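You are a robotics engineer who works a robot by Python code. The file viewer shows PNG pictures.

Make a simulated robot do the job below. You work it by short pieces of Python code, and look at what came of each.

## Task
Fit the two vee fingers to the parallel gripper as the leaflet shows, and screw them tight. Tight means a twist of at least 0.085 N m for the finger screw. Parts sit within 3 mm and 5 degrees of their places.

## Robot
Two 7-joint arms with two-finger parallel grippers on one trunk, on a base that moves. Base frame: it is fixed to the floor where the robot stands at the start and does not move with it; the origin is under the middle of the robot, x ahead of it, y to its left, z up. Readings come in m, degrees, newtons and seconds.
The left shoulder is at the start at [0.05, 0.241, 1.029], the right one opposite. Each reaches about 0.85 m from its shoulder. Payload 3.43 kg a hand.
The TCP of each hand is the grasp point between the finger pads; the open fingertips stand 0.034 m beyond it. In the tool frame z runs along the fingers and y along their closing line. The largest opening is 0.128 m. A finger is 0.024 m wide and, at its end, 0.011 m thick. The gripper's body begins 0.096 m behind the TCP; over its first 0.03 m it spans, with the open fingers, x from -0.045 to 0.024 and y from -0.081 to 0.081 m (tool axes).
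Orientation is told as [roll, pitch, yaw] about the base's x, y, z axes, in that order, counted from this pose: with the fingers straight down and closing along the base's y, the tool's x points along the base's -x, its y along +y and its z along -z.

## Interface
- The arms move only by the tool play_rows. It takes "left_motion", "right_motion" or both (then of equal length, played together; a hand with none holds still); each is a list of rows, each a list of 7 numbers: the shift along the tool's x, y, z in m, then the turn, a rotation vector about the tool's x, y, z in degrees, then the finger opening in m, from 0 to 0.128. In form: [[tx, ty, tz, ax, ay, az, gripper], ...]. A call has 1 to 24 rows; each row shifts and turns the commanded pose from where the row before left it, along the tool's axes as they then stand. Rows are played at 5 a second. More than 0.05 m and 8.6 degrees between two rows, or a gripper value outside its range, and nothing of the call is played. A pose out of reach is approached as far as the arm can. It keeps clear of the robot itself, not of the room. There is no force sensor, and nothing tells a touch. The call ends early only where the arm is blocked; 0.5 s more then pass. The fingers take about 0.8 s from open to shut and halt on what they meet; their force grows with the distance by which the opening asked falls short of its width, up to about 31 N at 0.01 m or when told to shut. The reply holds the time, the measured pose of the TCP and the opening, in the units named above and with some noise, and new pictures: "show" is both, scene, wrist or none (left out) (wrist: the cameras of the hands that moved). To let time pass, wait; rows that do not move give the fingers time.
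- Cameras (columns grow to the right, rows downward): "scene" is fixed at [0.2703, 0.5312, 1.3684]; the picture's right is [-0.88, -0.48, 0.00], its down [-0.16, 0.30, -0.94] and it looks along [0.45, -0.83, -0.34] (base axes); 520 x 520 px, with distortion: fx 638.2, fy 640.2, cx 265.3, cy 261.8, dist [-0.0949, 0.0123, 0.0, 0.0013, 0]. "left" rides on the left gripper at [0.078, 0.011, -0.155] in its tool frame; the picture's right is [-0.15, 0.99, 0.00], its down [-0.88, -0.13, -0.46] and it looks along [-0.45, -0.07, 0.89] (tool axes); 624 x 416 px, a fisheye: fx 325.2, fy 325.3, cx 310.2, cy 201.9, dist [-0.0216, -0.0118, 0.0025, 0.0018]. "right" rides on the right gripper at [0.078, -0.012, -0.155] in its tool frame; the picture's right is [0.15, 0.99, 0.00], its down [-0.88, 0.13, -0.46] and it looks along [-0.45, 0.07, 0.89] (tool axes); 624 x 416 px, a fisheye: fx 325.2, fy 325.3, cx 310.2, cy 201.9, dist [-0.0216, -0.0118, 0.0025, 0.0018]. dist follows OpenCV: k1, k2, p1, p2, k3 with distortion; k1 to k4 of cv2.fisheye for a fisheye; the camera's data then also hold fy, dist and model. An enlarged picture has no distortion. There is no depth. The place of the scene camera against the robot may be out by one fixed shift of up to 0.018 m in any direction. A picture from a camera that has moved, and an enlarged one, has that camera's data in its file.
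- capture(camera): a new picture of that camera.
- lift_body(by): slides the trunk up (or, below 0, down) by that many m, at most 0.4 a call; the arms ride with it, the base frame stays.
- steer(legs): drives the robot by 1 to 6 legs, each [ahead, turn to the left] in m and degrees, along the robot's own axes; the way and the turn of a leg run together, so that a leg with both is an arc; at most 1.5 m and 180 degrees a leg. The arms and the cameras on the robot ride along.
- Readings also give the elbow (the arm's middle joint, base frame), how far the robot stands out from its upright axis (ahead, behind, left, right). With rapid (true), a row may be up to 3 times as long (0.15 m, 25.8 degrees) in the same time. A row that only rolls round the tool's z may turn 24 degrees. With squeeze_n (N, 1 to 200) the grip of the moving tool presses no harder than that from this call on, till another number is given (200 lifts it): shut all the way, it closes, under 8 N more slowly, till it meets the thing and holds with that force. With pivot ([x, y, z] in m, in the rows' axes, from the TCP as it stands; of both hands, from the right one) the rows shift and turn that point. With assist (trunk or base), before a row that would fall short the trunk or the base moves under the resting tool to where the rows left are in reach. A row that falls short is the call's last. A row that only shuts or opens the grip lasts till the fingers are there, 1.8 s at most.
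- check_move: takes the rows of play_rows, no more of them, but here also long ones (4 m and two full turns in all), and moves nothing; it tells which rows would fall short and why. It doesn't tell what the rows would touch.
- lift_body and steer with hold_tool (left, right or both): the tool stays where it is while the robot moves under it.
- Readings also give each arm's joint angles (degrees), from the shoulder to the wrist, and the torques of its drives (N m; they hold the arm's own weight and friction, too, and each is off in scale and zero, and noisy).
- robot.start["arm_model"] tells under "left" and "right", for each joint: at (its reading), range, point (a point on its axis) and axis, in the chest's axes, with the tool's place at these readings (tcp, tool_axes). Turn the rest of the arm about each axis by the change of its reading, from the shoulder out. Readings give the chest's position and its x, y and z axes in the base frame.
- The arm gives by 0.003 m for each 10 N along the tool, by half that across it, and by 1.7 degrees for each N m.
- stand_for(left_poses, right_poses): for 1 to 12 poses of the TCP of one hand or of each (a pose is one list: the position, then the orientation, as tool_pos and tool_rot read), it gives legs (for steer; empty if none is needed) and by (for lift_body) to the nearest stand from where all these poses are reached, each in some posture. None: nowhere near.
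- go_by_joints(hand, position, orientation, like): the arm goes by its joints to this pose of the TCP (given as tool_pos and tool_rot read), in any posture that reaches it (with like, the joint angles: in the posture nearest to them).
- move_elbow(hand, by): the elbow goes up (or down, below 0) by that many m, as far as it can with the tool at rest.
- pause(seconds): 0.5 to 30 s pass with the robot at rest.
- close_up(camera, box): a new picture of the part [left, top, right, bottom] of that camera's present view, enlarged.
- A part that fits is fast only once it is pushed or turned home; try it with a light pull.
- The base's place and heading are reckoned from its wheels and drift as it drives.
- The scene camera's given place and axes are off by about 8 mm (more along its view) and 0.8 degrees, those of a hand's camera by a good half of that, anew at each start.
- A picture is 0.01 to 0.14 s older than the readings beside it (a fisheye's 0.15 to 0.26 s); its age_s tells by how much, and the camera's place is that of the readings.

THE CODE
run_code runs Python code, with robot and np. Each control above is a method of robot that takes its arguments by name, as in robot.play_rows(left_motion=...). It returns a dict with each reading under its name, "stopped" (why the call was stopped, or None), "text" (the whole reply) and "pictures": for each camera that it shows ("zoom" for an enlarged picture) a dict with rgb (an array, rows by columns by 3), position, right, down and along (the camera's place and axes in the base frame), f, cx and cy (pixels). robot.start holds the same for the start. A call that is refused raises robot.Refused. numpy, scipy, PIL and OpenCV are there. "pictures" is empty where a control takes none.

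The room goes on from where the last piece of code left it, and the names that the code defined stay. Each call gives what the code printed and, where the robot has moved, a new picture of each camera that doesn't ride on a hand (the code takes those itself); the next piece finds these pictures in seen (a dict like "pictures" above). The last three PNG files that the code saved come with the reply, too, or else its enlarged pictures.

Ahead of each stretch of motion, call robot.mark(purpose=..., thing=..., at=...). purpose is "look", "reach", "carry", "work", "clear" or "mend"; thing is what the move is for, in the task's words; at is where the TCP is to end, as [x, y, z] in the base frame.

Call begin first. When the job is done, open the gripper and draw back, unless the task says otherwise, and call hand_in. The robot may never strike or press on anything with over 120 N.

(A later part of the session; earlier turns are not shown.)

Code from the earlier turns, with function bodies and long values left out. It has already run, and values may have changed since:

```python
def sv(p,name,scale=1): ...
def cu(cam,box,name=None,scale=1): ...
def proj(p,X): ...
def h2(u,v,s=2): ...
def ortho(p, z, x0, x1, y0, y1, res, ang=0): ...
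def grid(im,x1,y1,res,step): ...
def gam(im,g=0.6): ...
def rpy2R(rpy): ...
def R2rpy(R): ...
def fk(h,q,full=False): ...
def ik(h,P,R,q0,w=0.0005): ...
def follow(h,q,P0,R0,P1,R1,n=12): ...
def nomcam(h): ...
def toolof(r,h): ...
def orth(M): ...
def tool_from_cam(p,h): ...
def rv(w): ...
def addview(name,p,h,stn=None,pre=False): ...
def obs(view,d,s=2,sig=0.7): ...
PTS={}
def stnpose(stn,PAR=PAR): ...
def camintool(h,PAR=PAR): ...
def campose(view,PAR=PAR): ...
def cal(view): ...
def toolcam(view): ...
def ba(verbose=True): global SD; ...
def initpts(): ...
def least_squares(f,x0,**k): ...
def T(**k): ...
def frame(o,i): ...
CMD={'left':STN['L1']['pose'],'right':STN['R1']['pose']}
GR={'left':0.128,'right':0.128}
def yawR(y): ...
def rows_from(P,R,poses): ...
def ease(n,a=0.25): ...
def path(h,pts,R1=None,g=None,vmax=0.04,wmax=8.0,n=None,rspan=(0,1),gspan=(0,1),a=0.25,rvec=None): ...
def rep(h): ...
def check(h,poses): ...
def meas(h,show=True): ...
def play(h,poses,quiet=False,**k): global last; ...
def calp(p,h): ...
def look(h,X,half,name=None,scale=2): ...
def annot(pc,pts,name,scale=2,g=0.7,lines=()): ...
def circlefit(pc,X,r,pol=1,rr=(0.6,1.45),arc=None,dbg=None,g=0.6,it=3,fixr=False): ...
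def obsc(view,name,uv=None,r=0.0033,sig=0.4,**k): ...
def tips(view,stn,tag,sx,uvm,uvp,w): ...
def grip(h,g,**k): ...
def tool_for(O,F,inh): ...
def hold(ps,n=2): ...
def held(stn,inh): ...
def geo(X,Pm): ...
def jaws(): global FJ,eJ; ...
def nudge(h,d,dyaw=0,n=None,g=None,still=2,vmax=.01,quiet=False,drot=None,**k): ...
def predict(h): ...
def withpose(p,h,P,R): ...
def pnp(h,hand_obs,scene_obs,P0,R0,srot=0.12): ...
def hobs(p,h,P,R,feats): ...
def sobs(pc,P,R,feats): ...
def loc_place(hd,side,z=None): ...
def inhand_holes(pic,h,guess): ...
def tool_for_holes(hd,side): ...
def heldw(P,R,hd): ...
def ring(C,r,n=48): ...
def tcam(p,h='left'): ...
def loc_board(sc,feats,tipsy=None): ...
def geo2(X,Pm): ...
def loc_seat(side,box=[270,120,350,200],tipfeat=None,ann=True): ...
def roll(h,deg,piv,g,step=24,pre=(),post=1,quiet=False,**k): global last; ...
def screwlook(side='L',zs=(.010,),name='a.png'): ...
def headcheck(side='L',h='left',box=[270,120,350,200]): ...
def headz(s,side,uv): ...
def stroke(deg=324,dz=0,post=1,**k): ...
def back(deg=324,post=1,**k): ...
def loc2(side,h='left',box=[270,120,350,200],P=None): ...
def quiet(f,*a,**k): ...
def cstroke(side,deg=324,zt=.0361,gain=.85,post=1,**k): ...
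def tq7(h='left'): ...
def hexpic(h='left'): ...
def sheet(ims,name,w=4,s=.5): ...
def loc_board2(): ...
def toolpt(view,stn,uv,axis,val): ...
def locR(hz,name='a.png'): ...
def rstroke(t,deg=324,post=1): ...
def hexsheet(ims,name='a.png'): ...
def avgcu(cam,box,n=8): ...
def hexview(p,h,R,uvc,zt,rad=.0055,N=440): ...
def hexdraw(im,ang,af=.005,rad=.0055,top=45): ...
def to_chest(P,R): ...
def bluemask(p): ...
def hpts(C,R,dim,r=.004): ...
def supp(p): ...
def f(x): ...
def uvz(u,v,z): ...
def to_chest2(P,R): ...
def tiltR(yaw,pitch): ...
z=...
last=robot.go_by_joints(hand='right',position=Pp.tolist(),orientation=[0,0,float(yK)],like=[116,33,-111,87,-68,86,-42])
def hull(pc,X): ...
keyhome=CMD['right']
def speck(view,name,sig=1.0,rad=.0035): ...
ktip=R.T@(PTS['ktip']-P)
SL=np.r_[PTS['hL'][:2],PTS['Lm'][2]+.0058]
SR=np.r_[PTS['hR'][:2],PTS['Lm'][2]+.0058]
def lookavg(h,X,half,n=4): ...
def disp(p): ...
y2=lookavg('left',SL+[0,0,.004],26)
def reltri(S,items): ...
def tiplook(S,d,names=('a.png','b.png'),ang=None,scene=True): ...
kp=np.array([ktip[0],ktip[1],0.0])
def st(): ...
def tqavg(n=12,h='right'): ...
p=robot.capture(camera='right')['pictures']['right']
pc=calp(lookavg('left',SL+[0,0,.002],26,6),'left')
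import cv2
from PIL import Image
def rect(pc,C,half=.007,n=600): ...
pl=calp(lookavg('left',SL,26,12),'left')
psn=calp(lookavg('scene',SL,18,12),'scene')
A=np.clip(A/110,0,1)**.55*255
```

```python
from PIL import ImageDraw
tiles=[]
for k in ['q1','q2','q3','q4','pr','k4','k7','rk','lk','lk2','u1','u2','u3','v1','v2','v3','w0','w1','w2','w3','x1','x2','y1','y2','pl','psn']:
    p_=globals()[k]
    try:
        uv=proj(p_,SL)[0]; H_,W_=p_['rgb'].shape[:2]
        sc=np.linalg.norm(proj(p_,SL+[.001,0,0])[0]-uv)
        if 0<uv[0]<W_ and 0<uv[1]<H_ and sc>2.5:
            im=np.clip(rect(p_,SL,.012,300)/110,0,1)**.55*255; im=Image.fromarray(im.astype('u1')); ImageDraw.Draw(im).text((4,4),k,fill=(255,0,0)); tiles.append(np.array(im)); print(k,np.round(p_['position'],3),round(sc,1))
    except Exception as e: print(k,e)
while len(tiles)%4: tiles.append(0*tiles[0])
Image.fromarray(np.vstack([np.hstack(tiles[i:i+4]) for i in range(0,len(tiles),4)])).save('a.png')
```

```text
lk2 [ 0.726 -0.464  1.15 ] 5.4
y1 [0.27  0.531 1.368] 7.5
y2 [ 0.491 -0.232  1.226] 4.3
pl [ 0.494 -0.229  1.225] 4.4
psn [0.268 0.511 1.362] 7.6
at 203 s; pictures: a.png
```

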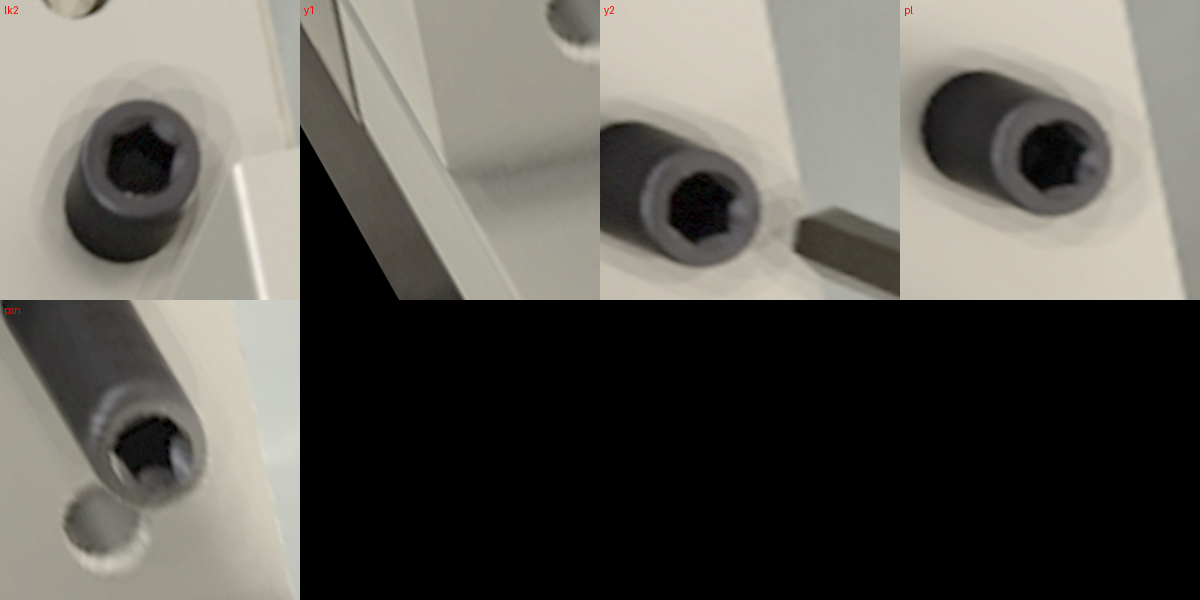

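```python
def headview(pc,C0,half=.007,n=420):
    return rect(pc,C0,half,n).mean(2)
b=calp(y2,'left')
def centre(pc,S):
    im=headview(pc,S,.012,600); m=(cv2.GaussianBlur(im,(0,0),2)<14).astype('u1')
    nl,lab,stt,cen=cv2.connectedComponentsWithStats(m); i=1+np.argmax(stt[1:,4]); c=cen[i]
    return S+np.array([(c[0]-299.5),-(c[1]-299.5),0])*.024/599
Ca,Cb=centre(pl,SL),centre(b,SL); print(Ca-SL,Cb-SL)
ia,ib=headview(pl,Ca,.005,500),headview(b,Cb,.005,500)
def hexang(im):
    pol=cv2.warpPolar(np.maximum(im,0)**.55,(250,360),(249.5,249.5),250,cv2.INTER_LINEAR)
    prof=pol[:,115:150].mean(1); th=-np.radians(np.arange(360))
    z=(-(prof-prof.mean())*np.exp(6j*th)).sum(); return np.degrees(np.angle(z))/6%60
print('before',hexang(ib),'after',hexang(ia))
Image.fromarray(np.hstack([hexdraw(ib,hexang(ib),rad=.005,top=70),hexdraw(ia,hexang(ia),rad=.005,top=70)])).save('a.png')
```

```text
[-0.0063  0.0017  0.    ] [-0.0063  0.0016  0.    ]
before 42.63398394274996 after 42.04744320135376
at 203 s; pictures: a.png
```

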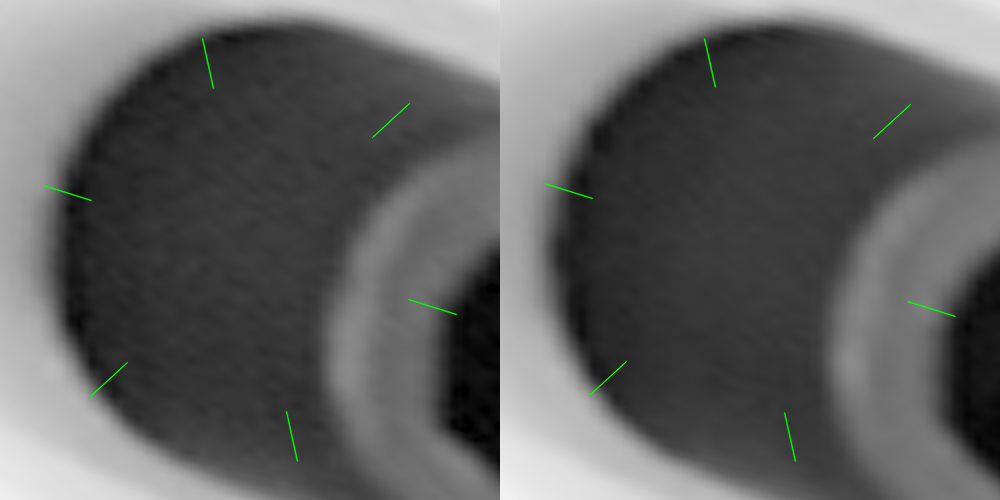

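```python
Ca=SL+[.00035,-.0005,0]; Cb=Ca+[0,-.0001,0]
ia,ib=headview(pl,Ca,.005,500),headview(b,Cb,.005,500)
print('before',hexang(ib),'after',hexang(ia))
Image.fromarray(np.hstack([hexdraw(ib,hexang(ib),rad=.005,top=60),hexdraw(ia,hexang(ia),rad=.005,top=60)])).save('a.png')
```

```text
before 23.71710204065869 after 12.562586248099757
at 203 s; pictures: a.png
```

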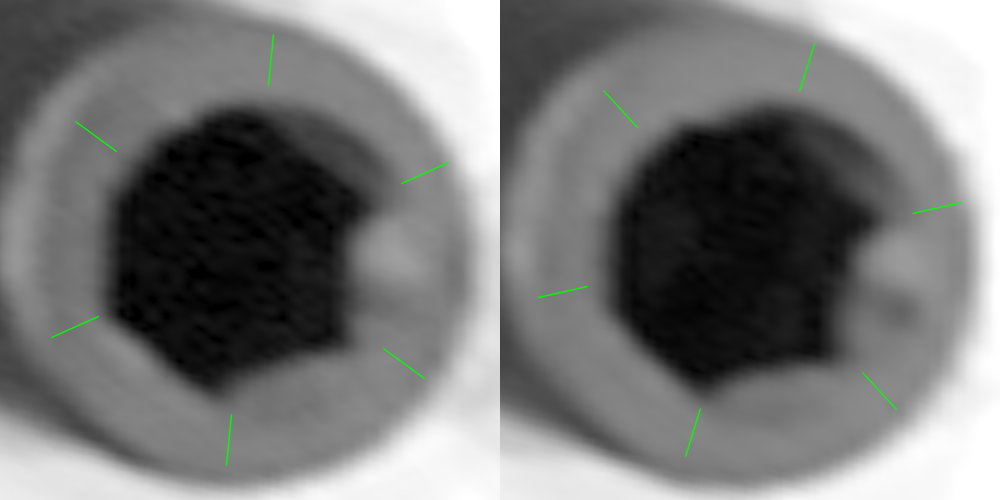

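```python
print(keyhome, PTS['kh'])
Ph,Rh=keyhome[0],keyhome[1]
tiph=Ph+Rh@ktip; print('home tip',tiph)
Pe=Ph+[0,0,PTS['kh'][2]+.006-tiph[2]]
P0,R0=CMD['right']; sav=CMD['right']
Ru=rv([0,0,3])@R0; Pu=P0+R0@kp-Ru@kp+[0,0,.001]; Pv=Pu+[0,0,.003]
CMD['right']=(Pv,Ru)
zt=0.995+ktip[2]
ps=path('right',[[Pu[0],Pu[1],zt],[Pe[0],Pe[1],zt-.03],Pe],Rh,0.0,vmax=.028,rspan=(.1,.75),a=.3)
CMD['right']=sav
ps=hold([(Pu,Ru,0.0),(Pv,Ru,0.0)]+ps,3)
print(len(ps)); print(np.round([p[0]+p[1]@ktip for p in ps],4)); print(check('right',ps))
pk=look('left',PTS['kh'],30,'b.png'); print(proj(calp(pk,'left'),PTS['kh'])*2)
pk2=look('scene',PTS['kh'],40,'a.png'); print(proj(calp(pk2,'scene'),PTS['kh'])*2)
```

```text
(array([ 0.8648, -0.625 ,  0.967 ]), array([[-0.2044,  0.9789,  0.    ],
       [ 0.9789,  0.2044,  0.    ],
       [ 0.    ,  0.    , -1.    ]])) [ 0.8659 -0.6259  0.8996]
home tip [ 0.8653 -0.6253  0.8553]
17
[[ 0.8041 -0.4731  0.9591]
 [ 0.8041 -0.4731  0.9621]
 [ 0.8041 -0.4731  0.9696]
 [ 0.8042 -0.4733  0.9842]
 [ 0.8109 -0.4897  0.9917]
 [ 0.8204 -0.5134  0.9871]
 [ 0.8299 -0.537   0.9824]
 [ 0.8394 -0.5606  0.9777]
 [ 0.8489 -0.5843  0.9731]
 [ 0.8583 -0.6077  0.9678]
 [ 0.8647 -0.6237  0.9494]
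 [ 0.8653 -0.6253  0.9278]
 [ 0.8653 -0.6253  0.9131]
 [ 0.8653 -0.6253  0.9056]
 [ 0.8653 -0.6253  0.9056]
 [ 0.8653 -0.6253  0.9056]
 [ 0.8653 -0.6253  0.9056]]
every row is in reach
[[692.3361 594.7651]]
[[522.0871 519.1933]]
at 203 s; pictures: scene, b.png, a.png
```

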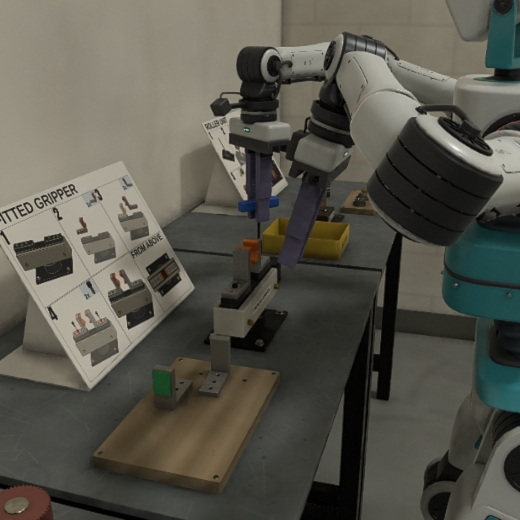

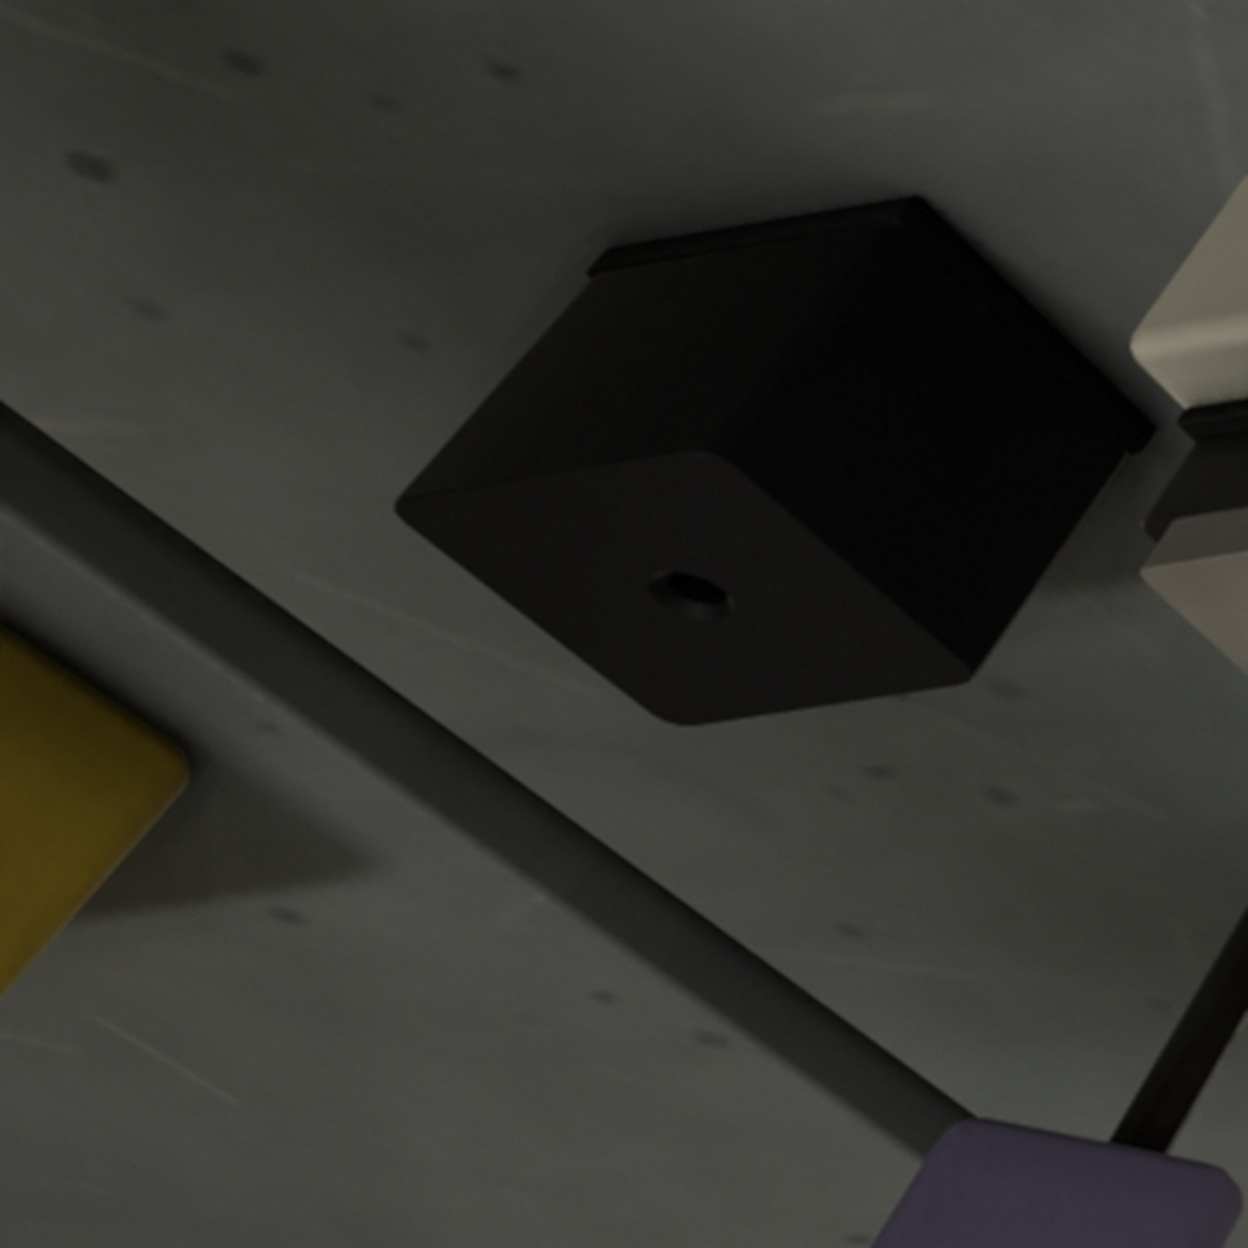

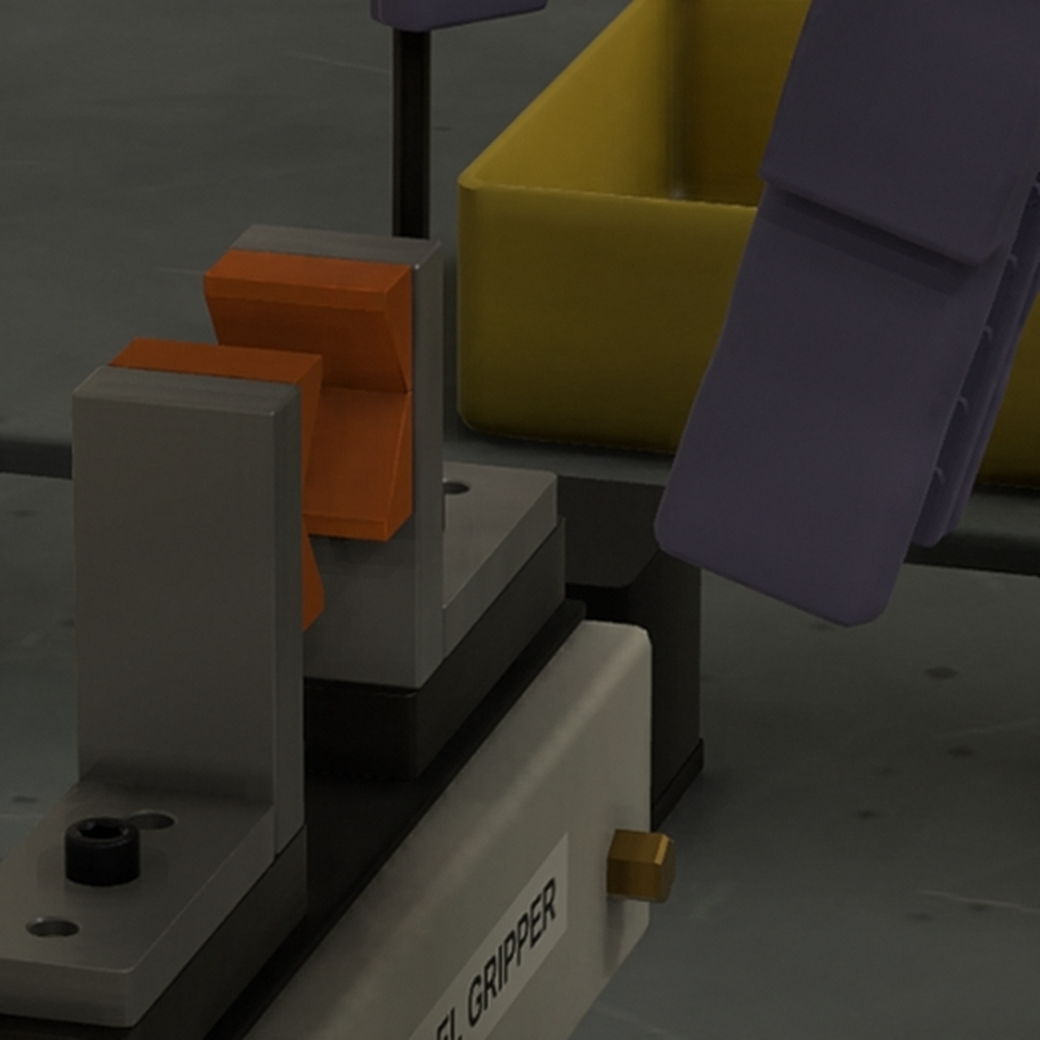

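```python
robot.mark(purpose='carry',thing='hex key back to its holder',at=Ph.tolist())
play('right',ps,squeeze_n=200)
K=PTS['kh']
c1=calp(lookavg('left',K+[0,0,.01],26,8),'left'); annot(disp(c1),{},'b.png',g=.35)
c2=calp(lookavg('scene',K+[0,0,.025],24,6),'scene'); annot(disp(c2),{},'a.png',g=.45)
for dz in (0,.006,.03,.05): print(dz,'scene',proj(c2,K+[0,0,dz])[0]*2,'left',proj(c1,K+[0,0,dz])[0]*2)
for d in np.eye(3)*.001: print('per mm scene',(proj(c2,K+d)-proj(c2,K))[0]*2,'left',(proj(c1,K+d)-proj(c1,K))[0]*2)
pc=calp(lookavg('left',SR+[0,0,.002],26,6),'left'); annot(disp(pc),{},'c.png',g=.4)
```

```text
right t 206.9 pos [0.8648, -0.6235, 1.0172] rot [0.0, 0.0, -78.4] w 0.015 q [101.2, 35.7, -98.1, 90.1, -80.9, 88.6, -37.5] tq [15.03, -0.34, 4.81, -0.76, 0.11, 0.1, -0.11] chest [0.3373, -0.5432, 1.2086]
0 scene [524.5973 756.3364] left [751.3773 532.393 ]
0.006 scene [524.8445 699.0973] left [721.7212 570.1533]
0.03 scene [525.841 468.412] left [597.4425 728.394 ]
0.05 scene [526.6807 274.0342] left [486.3992 869.7825]
per mm scene [-8.9491 -1.6326] left [4.8028 5.3591]
per mm scene [-4.7283  3.0129] left [ 8.5108 -0.0869]
per mm scene [ 0.0412 -9.5279] left [-4.9052  6.2456]
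at 207 s; pictures: scene, b.png, a.png, c.png
```

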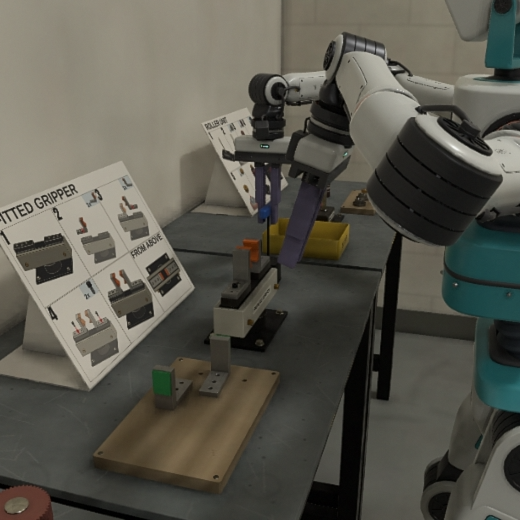

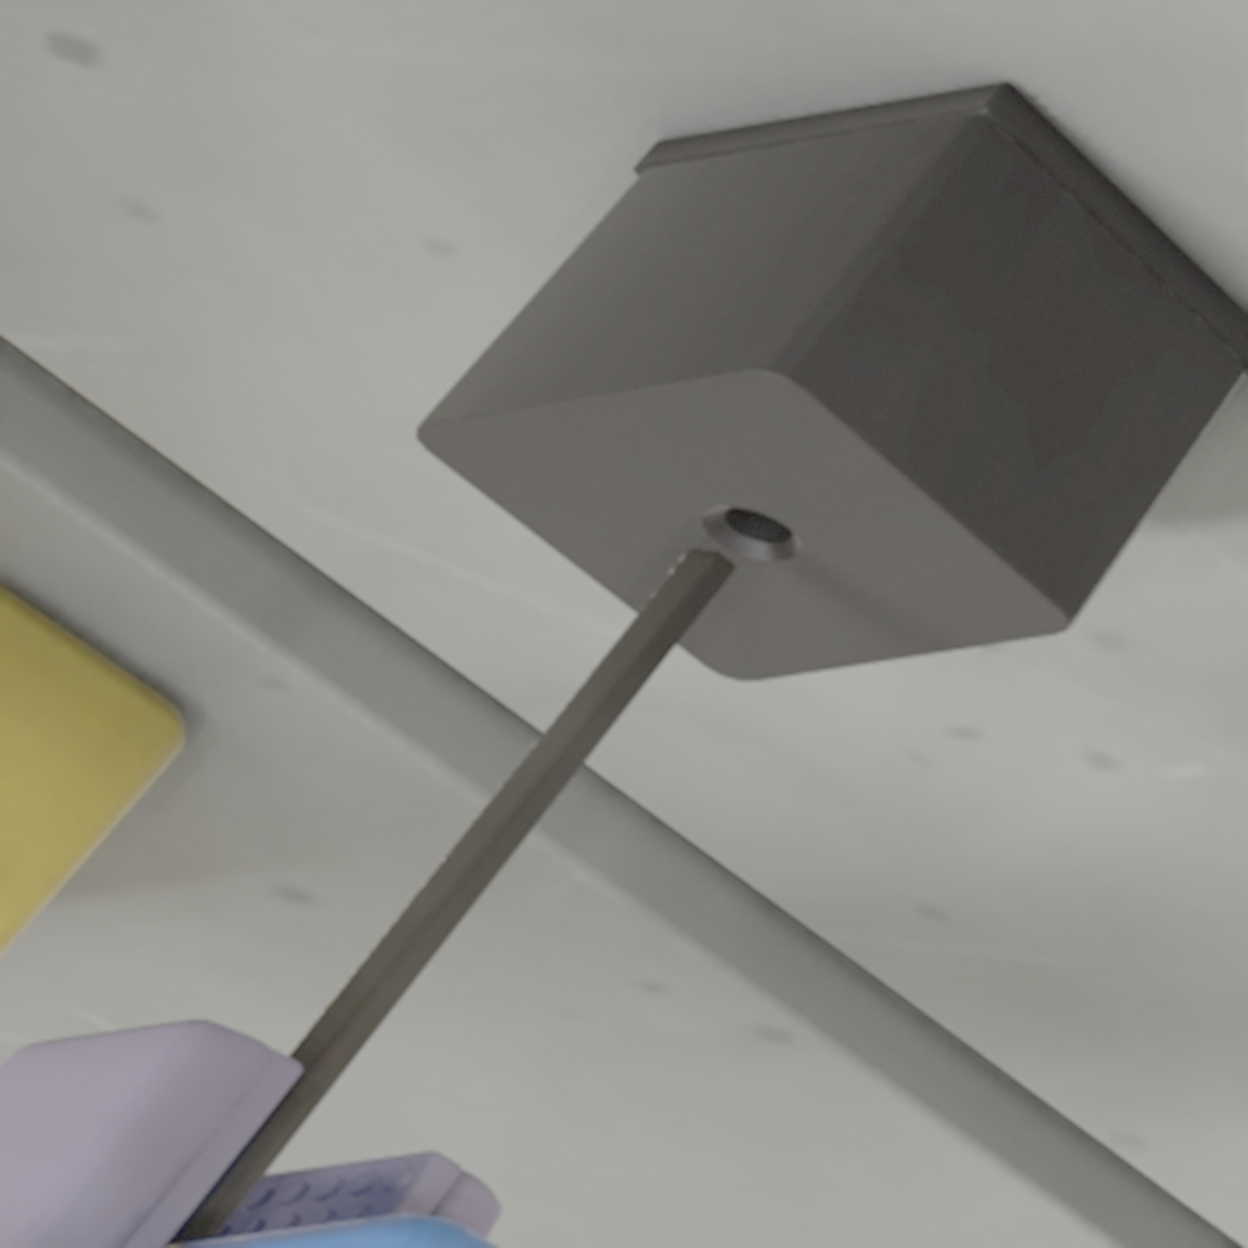

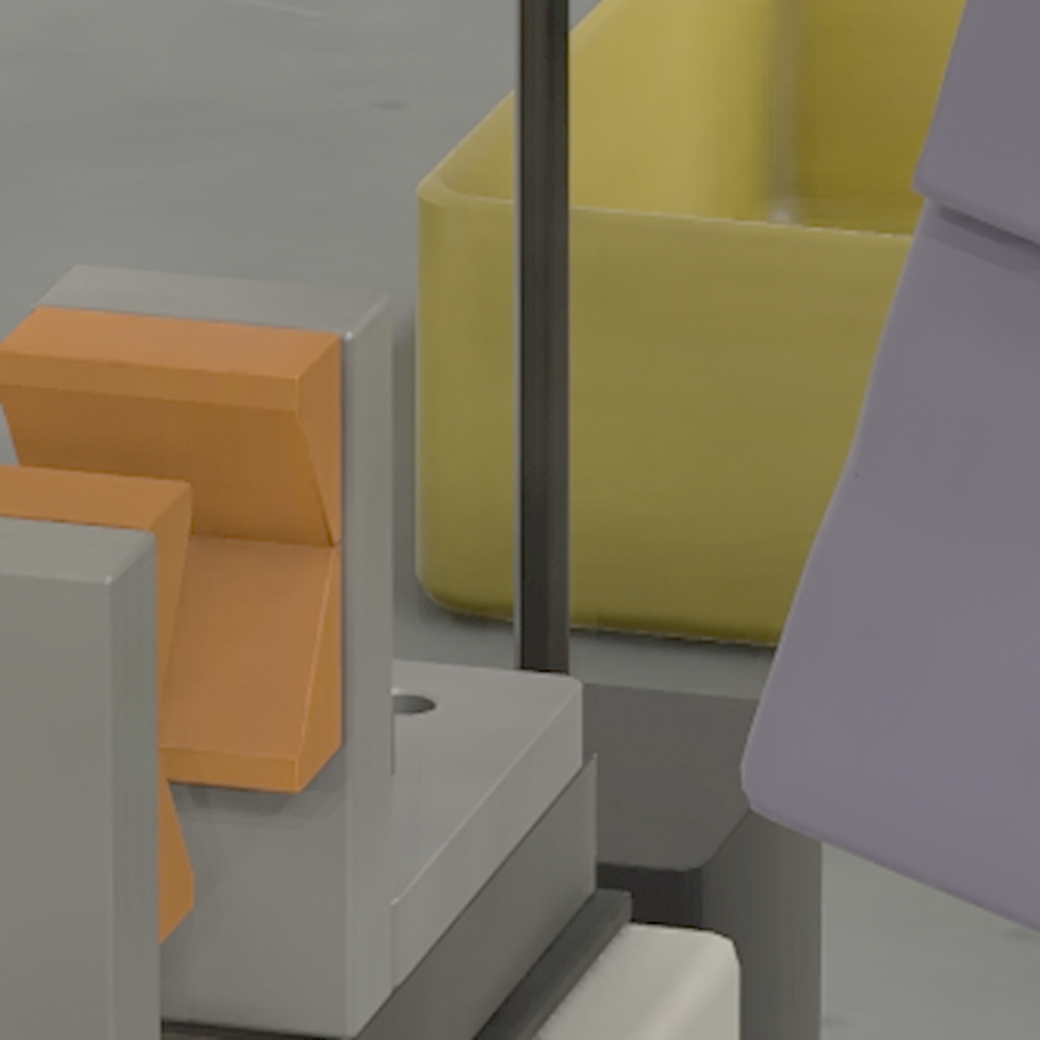

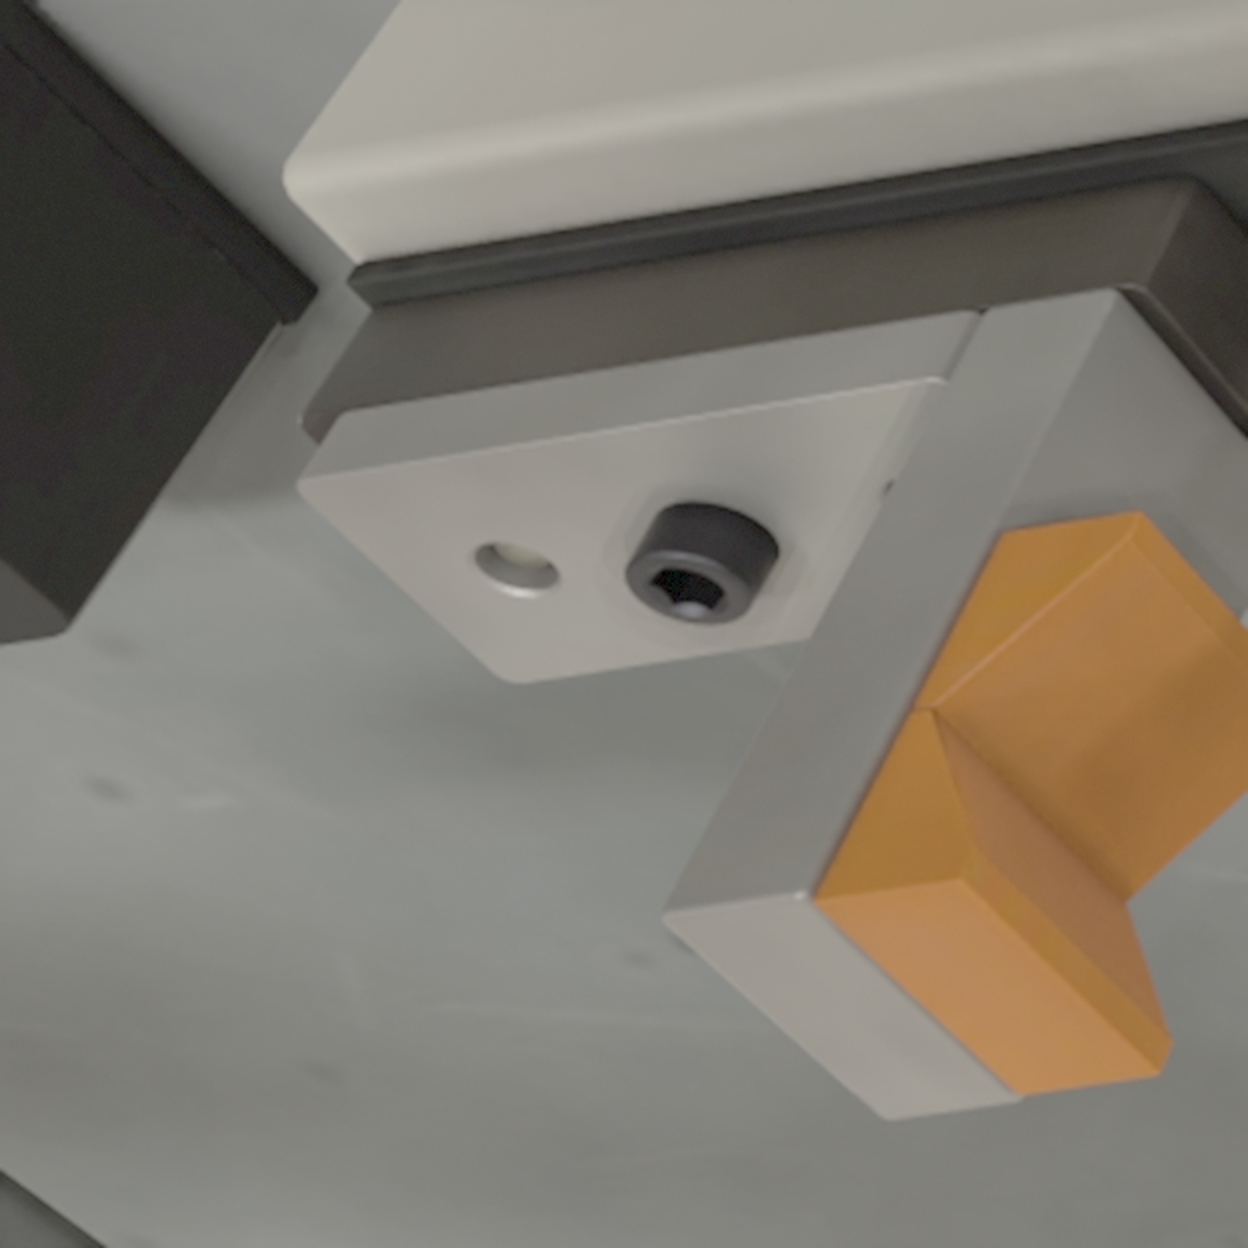

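```python
P0,R0=CMD['right']; d=np.array([.0016,.0005,0]); zr=last['right_tool_pos'][2]
robot.mark(purpose='carry',thing='hex key into its holder',at=(Ph+d).tolist())
play('right',[(P0+d+[0,0,-z],R0,0.0) for z in (.0015,.0035,.006,.009,.0125)],quiet=True); st()
lag=last['right_tool_pos'][2]-(zr-.0125); print('lag',lag)
if lag<.002:
    play('right',hold(path('right',[Ph+d+[0,0,.0003]],None,0.0,vmax=.011),1),quiet=True); st(); print(CMD['right'][0])
c1=calp(lookavg('left',K+[0,0,.03],40,3),'left'); annot(disp(c1),{},'b.png',g=.45)
p=robot.capture(camera='right')['pictures']['right']; sv(p,'c.png',2)
```

```text
yaw cmd -78.2 pos [0.8654, -0.6244, 1.0047] rot [-0.1, -0.1, -78.4] w 0.015 tq [14.6, -0.03, 5.04, -0.57, 0.17, -0.08, -0.17]
lag -2.220446049250313e-16
yaw cmd -78.2 pos [0.8666, -0.6234, 0.967] rot [-0.1, 0.0, -78.4] w 0.015 tq [14.26, -0.25, 4.54, 0.03, 0.05, -0.13, -0.09]
[ 0.8664 -0.6245  0.9673]
at 210 s; pictures: scene, b.png, c.png
```

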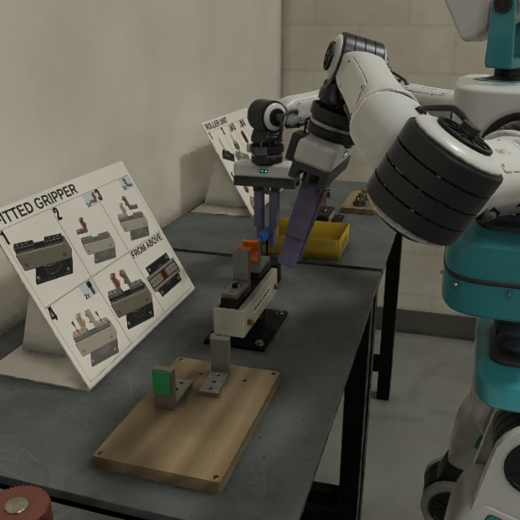

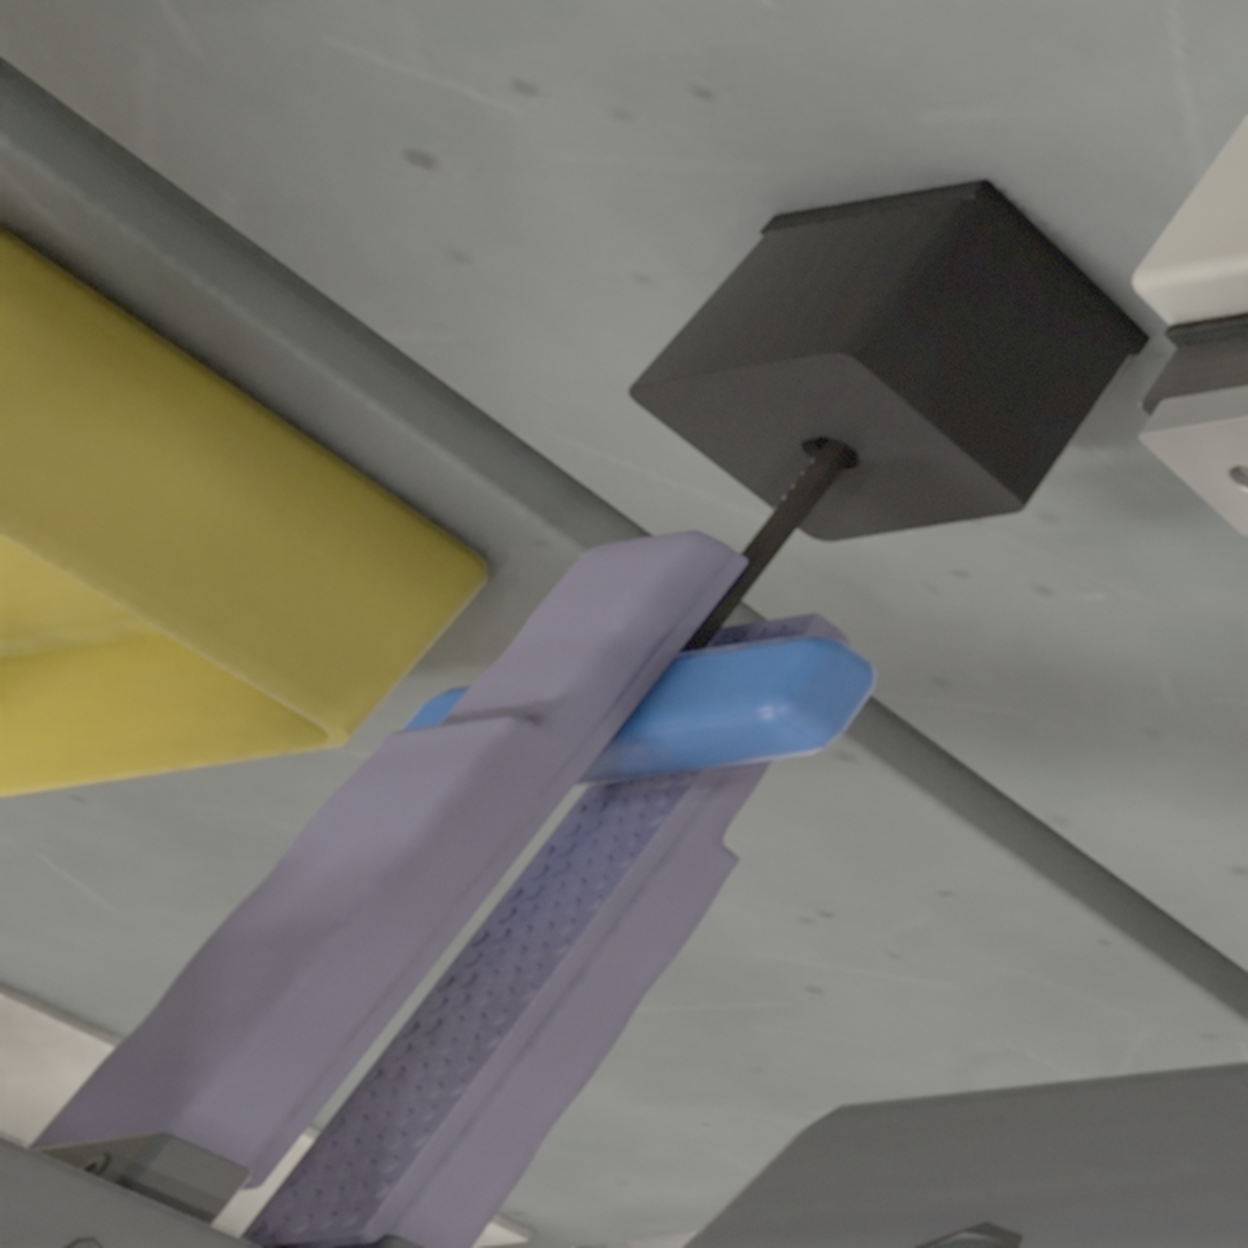

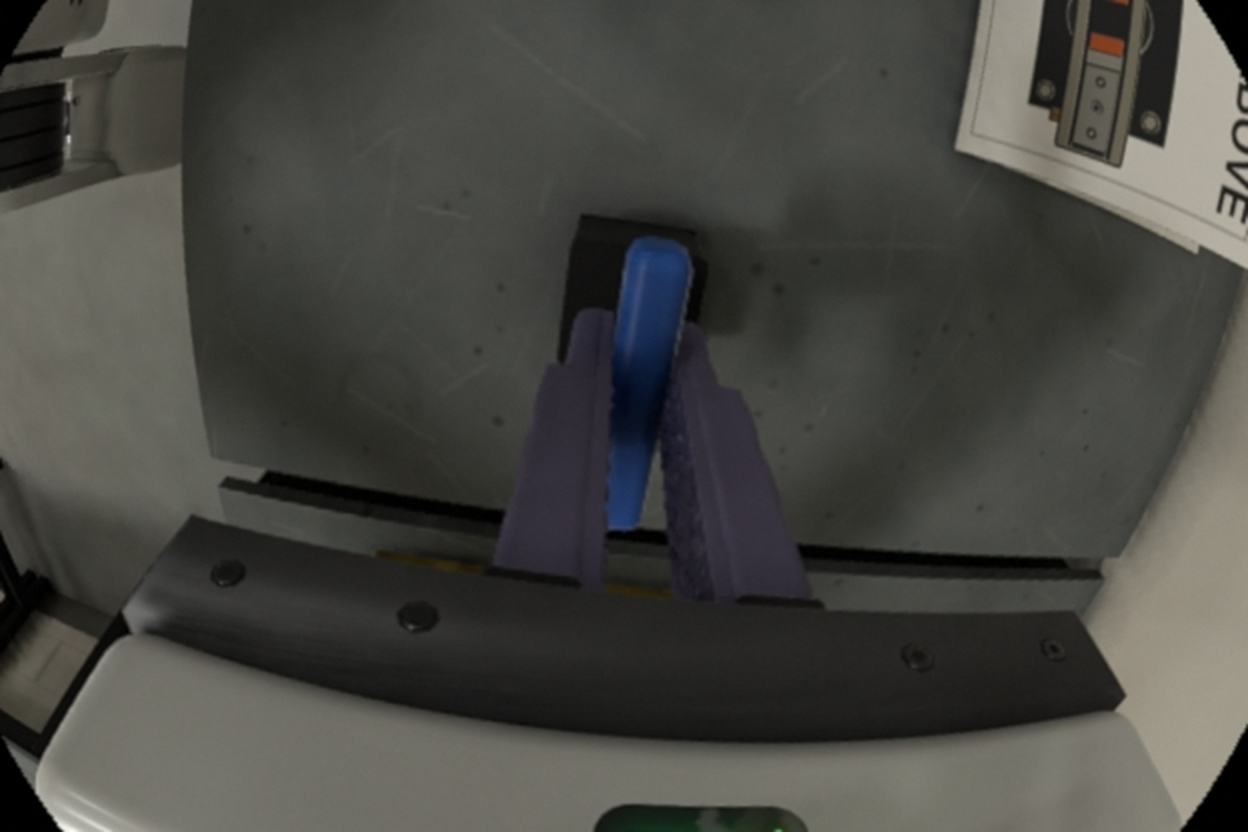

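```python
P0,R0=CMD['right']; Pe=np.array([0.77,-0.665,1.10])
robot.mark(purpose='clear',thing='hex key, left in its holder',at=Pe.tolist())
grip('right',0.05)
ps=hold(path('right',[P0+[0,0,.095],Pe],R0,0.07,vmax=.032,gspan=(.4,1)),2)
print(check('right',ps))
rows=rows_from(*CMD['right'],ps); n=len(rows)
lrows=[[0,0,0,0,0,0,float(0.016+(0.07-0.016)*min(1,(i+1)/6))] for i in range(n)]
r=robot.play_rows(right_motion=rows,left_motion=lrows); last=r; CMD['right']=(ps[-1][0],ps[-1][1]); GR['right']=0.07; GR['left']=0.07
print(r['text'])
look('left',K+[0,0,.04],45,'b.png')
look('scene',(SL+SR)/2,60,'a.png')
p=robot.capture(camera='right')['pictures']['right']; sv(p,'c.png',2)
```

```text
right t 210.3 pos [0.8668, -0.6235, 0.9657] rot [0.0, -0.2, -77.9] w 0.0497 q [96.2, 35.3, -100.1, 90.0, -85.0, 83.7, -37.7] tq [14.67, 0.28, 4.71, -0.04, 0.07, 0.03, -0.1] chest [0.3372, -0.5432, 1.2086]
every row is in reach
time_s: 213.2
left_tool_pos: [0.6107, -0.2245, 1.1001]
left_tool_rot: [-0.3, -17.0, 9.3]
left_gripper_width: 0.0696
left_joint angles: [111.5, 74.2, -81.0, 141.2, -78.5, 96.8, -113.3]
left_joint torques: [4.55, -3.34, 6.52, -1.99, -0.1, -0.17, 0.02]
left_elbow: [0.3845, 0.0085, 1.2487]
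right_tool_pos: [0.7693, -0.6649, 1.1008]
right_tool_rot: [0.3, -0.1, -78.3]
right_gripper_width: 0.0699
right_joint angles: [112.2, 48.1, -92.2, 111.7, -71.2, 97.7, -26.7]
right_joint torques: [11.37, -1.22, 4.27, -1.84, 0.08, 0.05, -0.11]
right_elbow: [0.6722, -0.949, 1.2919]
left joints allow a turn about the tool's z of: [60.0, -280.0]
right joints allow a turn about the tool's z of: [220.0, -150.0]
trunk travel left (down, up): [-0.378, 0.023]
robot x, y, heading: [0.3385, -0.5434, 10.5]
stands out: [0.466, 0.28, 0.594, 0.519]
chest position: [0.3379, -0.5434, 1.2063]
chest axes: [[0.9833, 0.1819, 0.0], [-0.1819, 0.9833, 0.0], [0.0, 0.0, 1.0]]
at 213 s; pictures: scene, b.png, a.png, c.png
```

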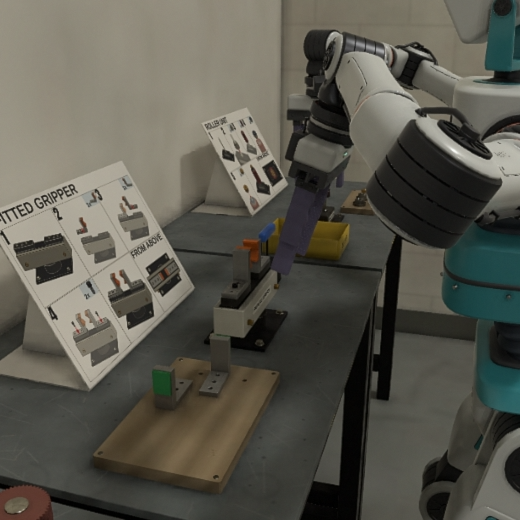

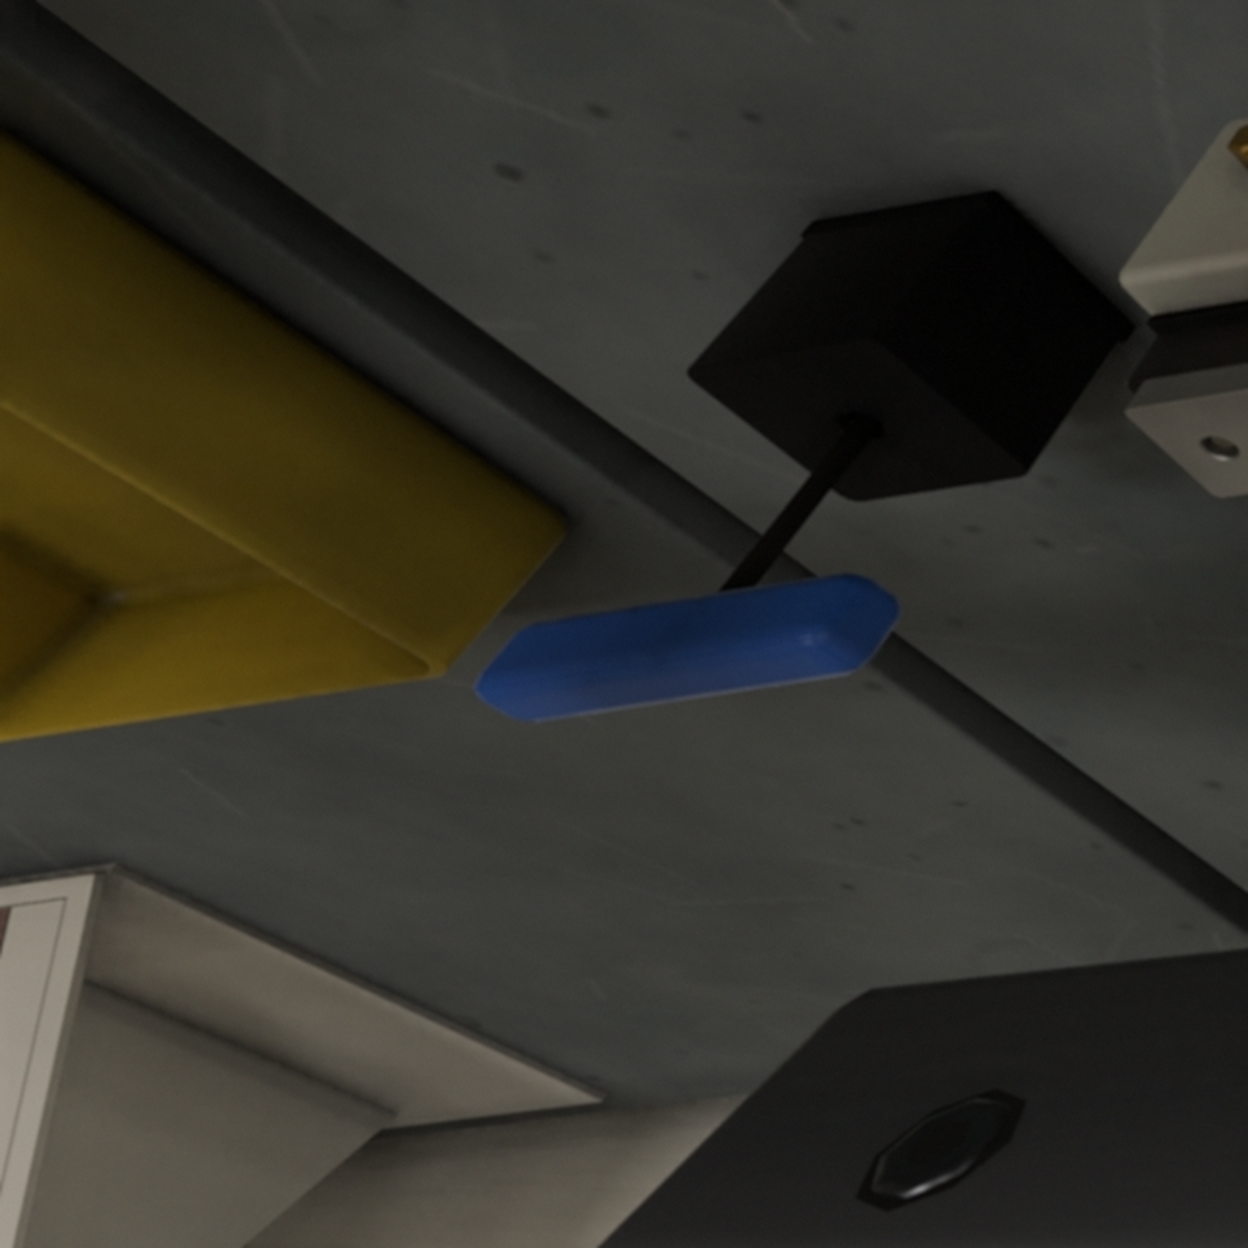

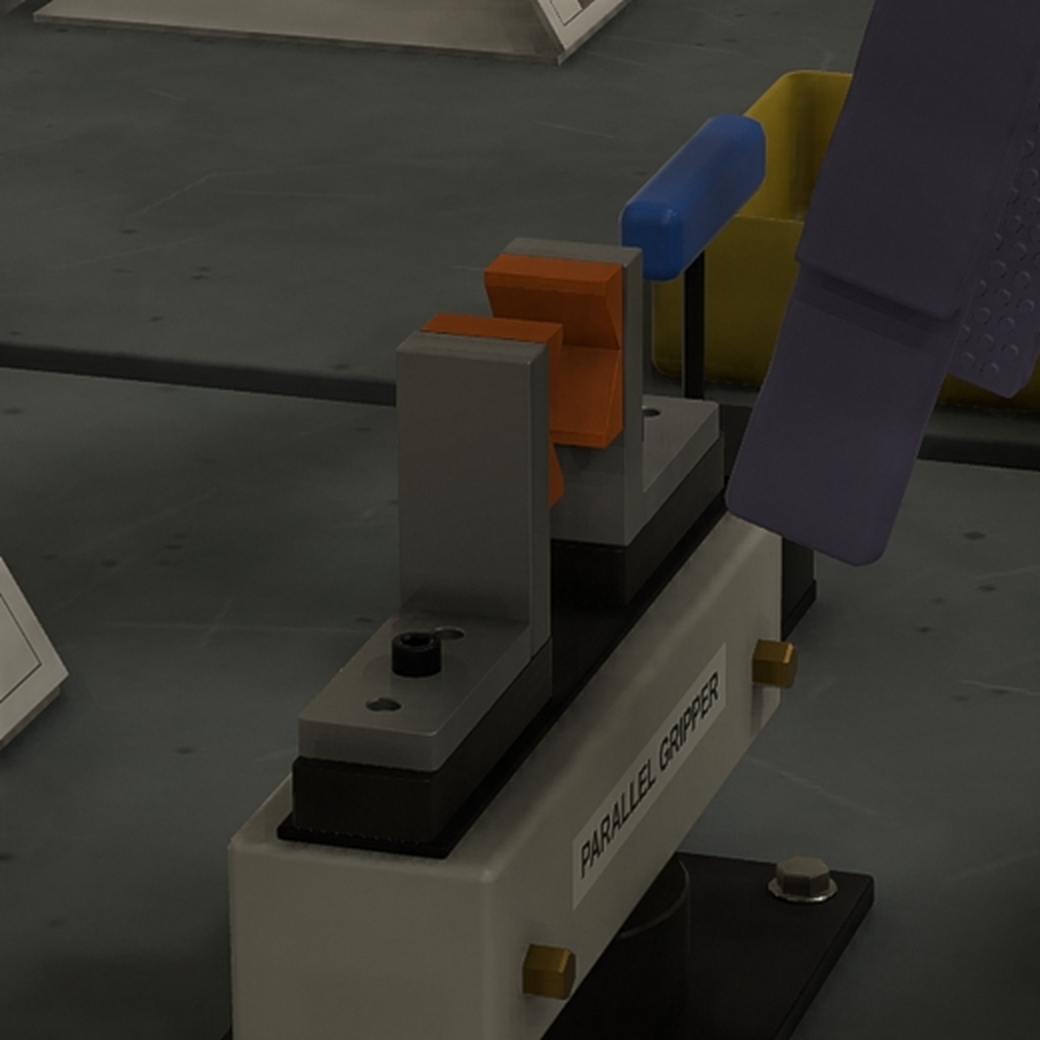

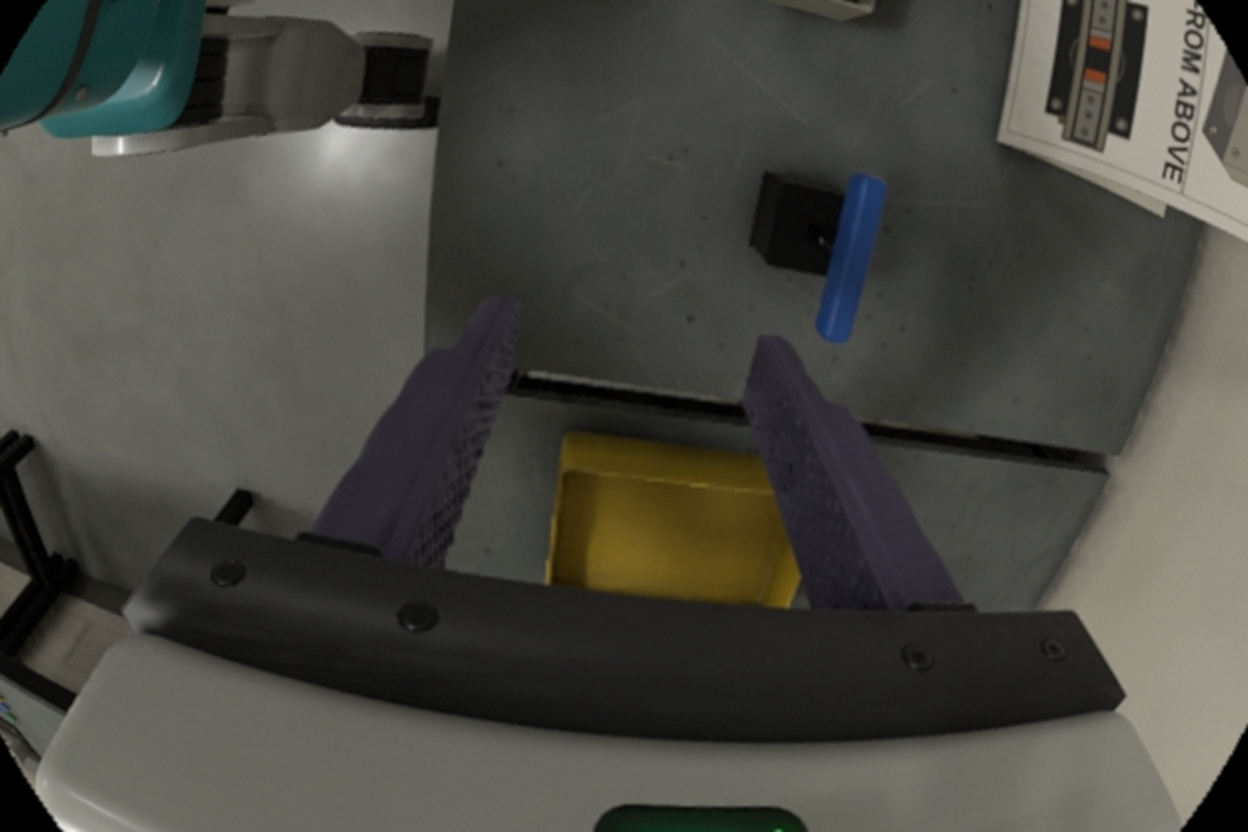

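```python
z=look('left',(SL+SR)/2+[0,0,.01],62); annot(disp(calp(z,'left')),{},'a.png',g=.6)
cu('scene',[0,155,205,395],'b.png',2)
out=[]
for S in (SL,SR):
    pc=calp(lookavg('left',S,26,10),'left'); im=headview(pc,S,.003,300)
    m=cv2.GaussianBlur(im,(0,0),2)<12; ys,xs=np.nonzero(m)
    C=S+np.array([xs.mean()-149.5,-(ys.mean()-149.5),0])*.006/299+[.0002,0,0]
    im=headview(pc,C,.005,500); print(np.round((C-S)*1000,2),hexang(im)); out.append(hexdraw(im,hexang(im),rad=.005,top=60))
Image.fromarray(np.hstack(out)).save('c.png')
```

```text
Traceback (most recent call last):
  File "code105", line 1, in <module>
    z=look('left',(SL+SR)/2+[0,0,.01],62); annot(disp(calp(z,'left')),{},'a.png',g=.6)
                                                 ~~~~^^^^^^^^^^^^^^^^
  File "code80", line 7, in disp
    def disp(p): q=dict(p); q['rgb']=np.clip(p['f32'],0,255); return q
                                             ~^^^^^^^
KeyError: 'f32'
at 213 s; pictures: 562_zoom.png
```

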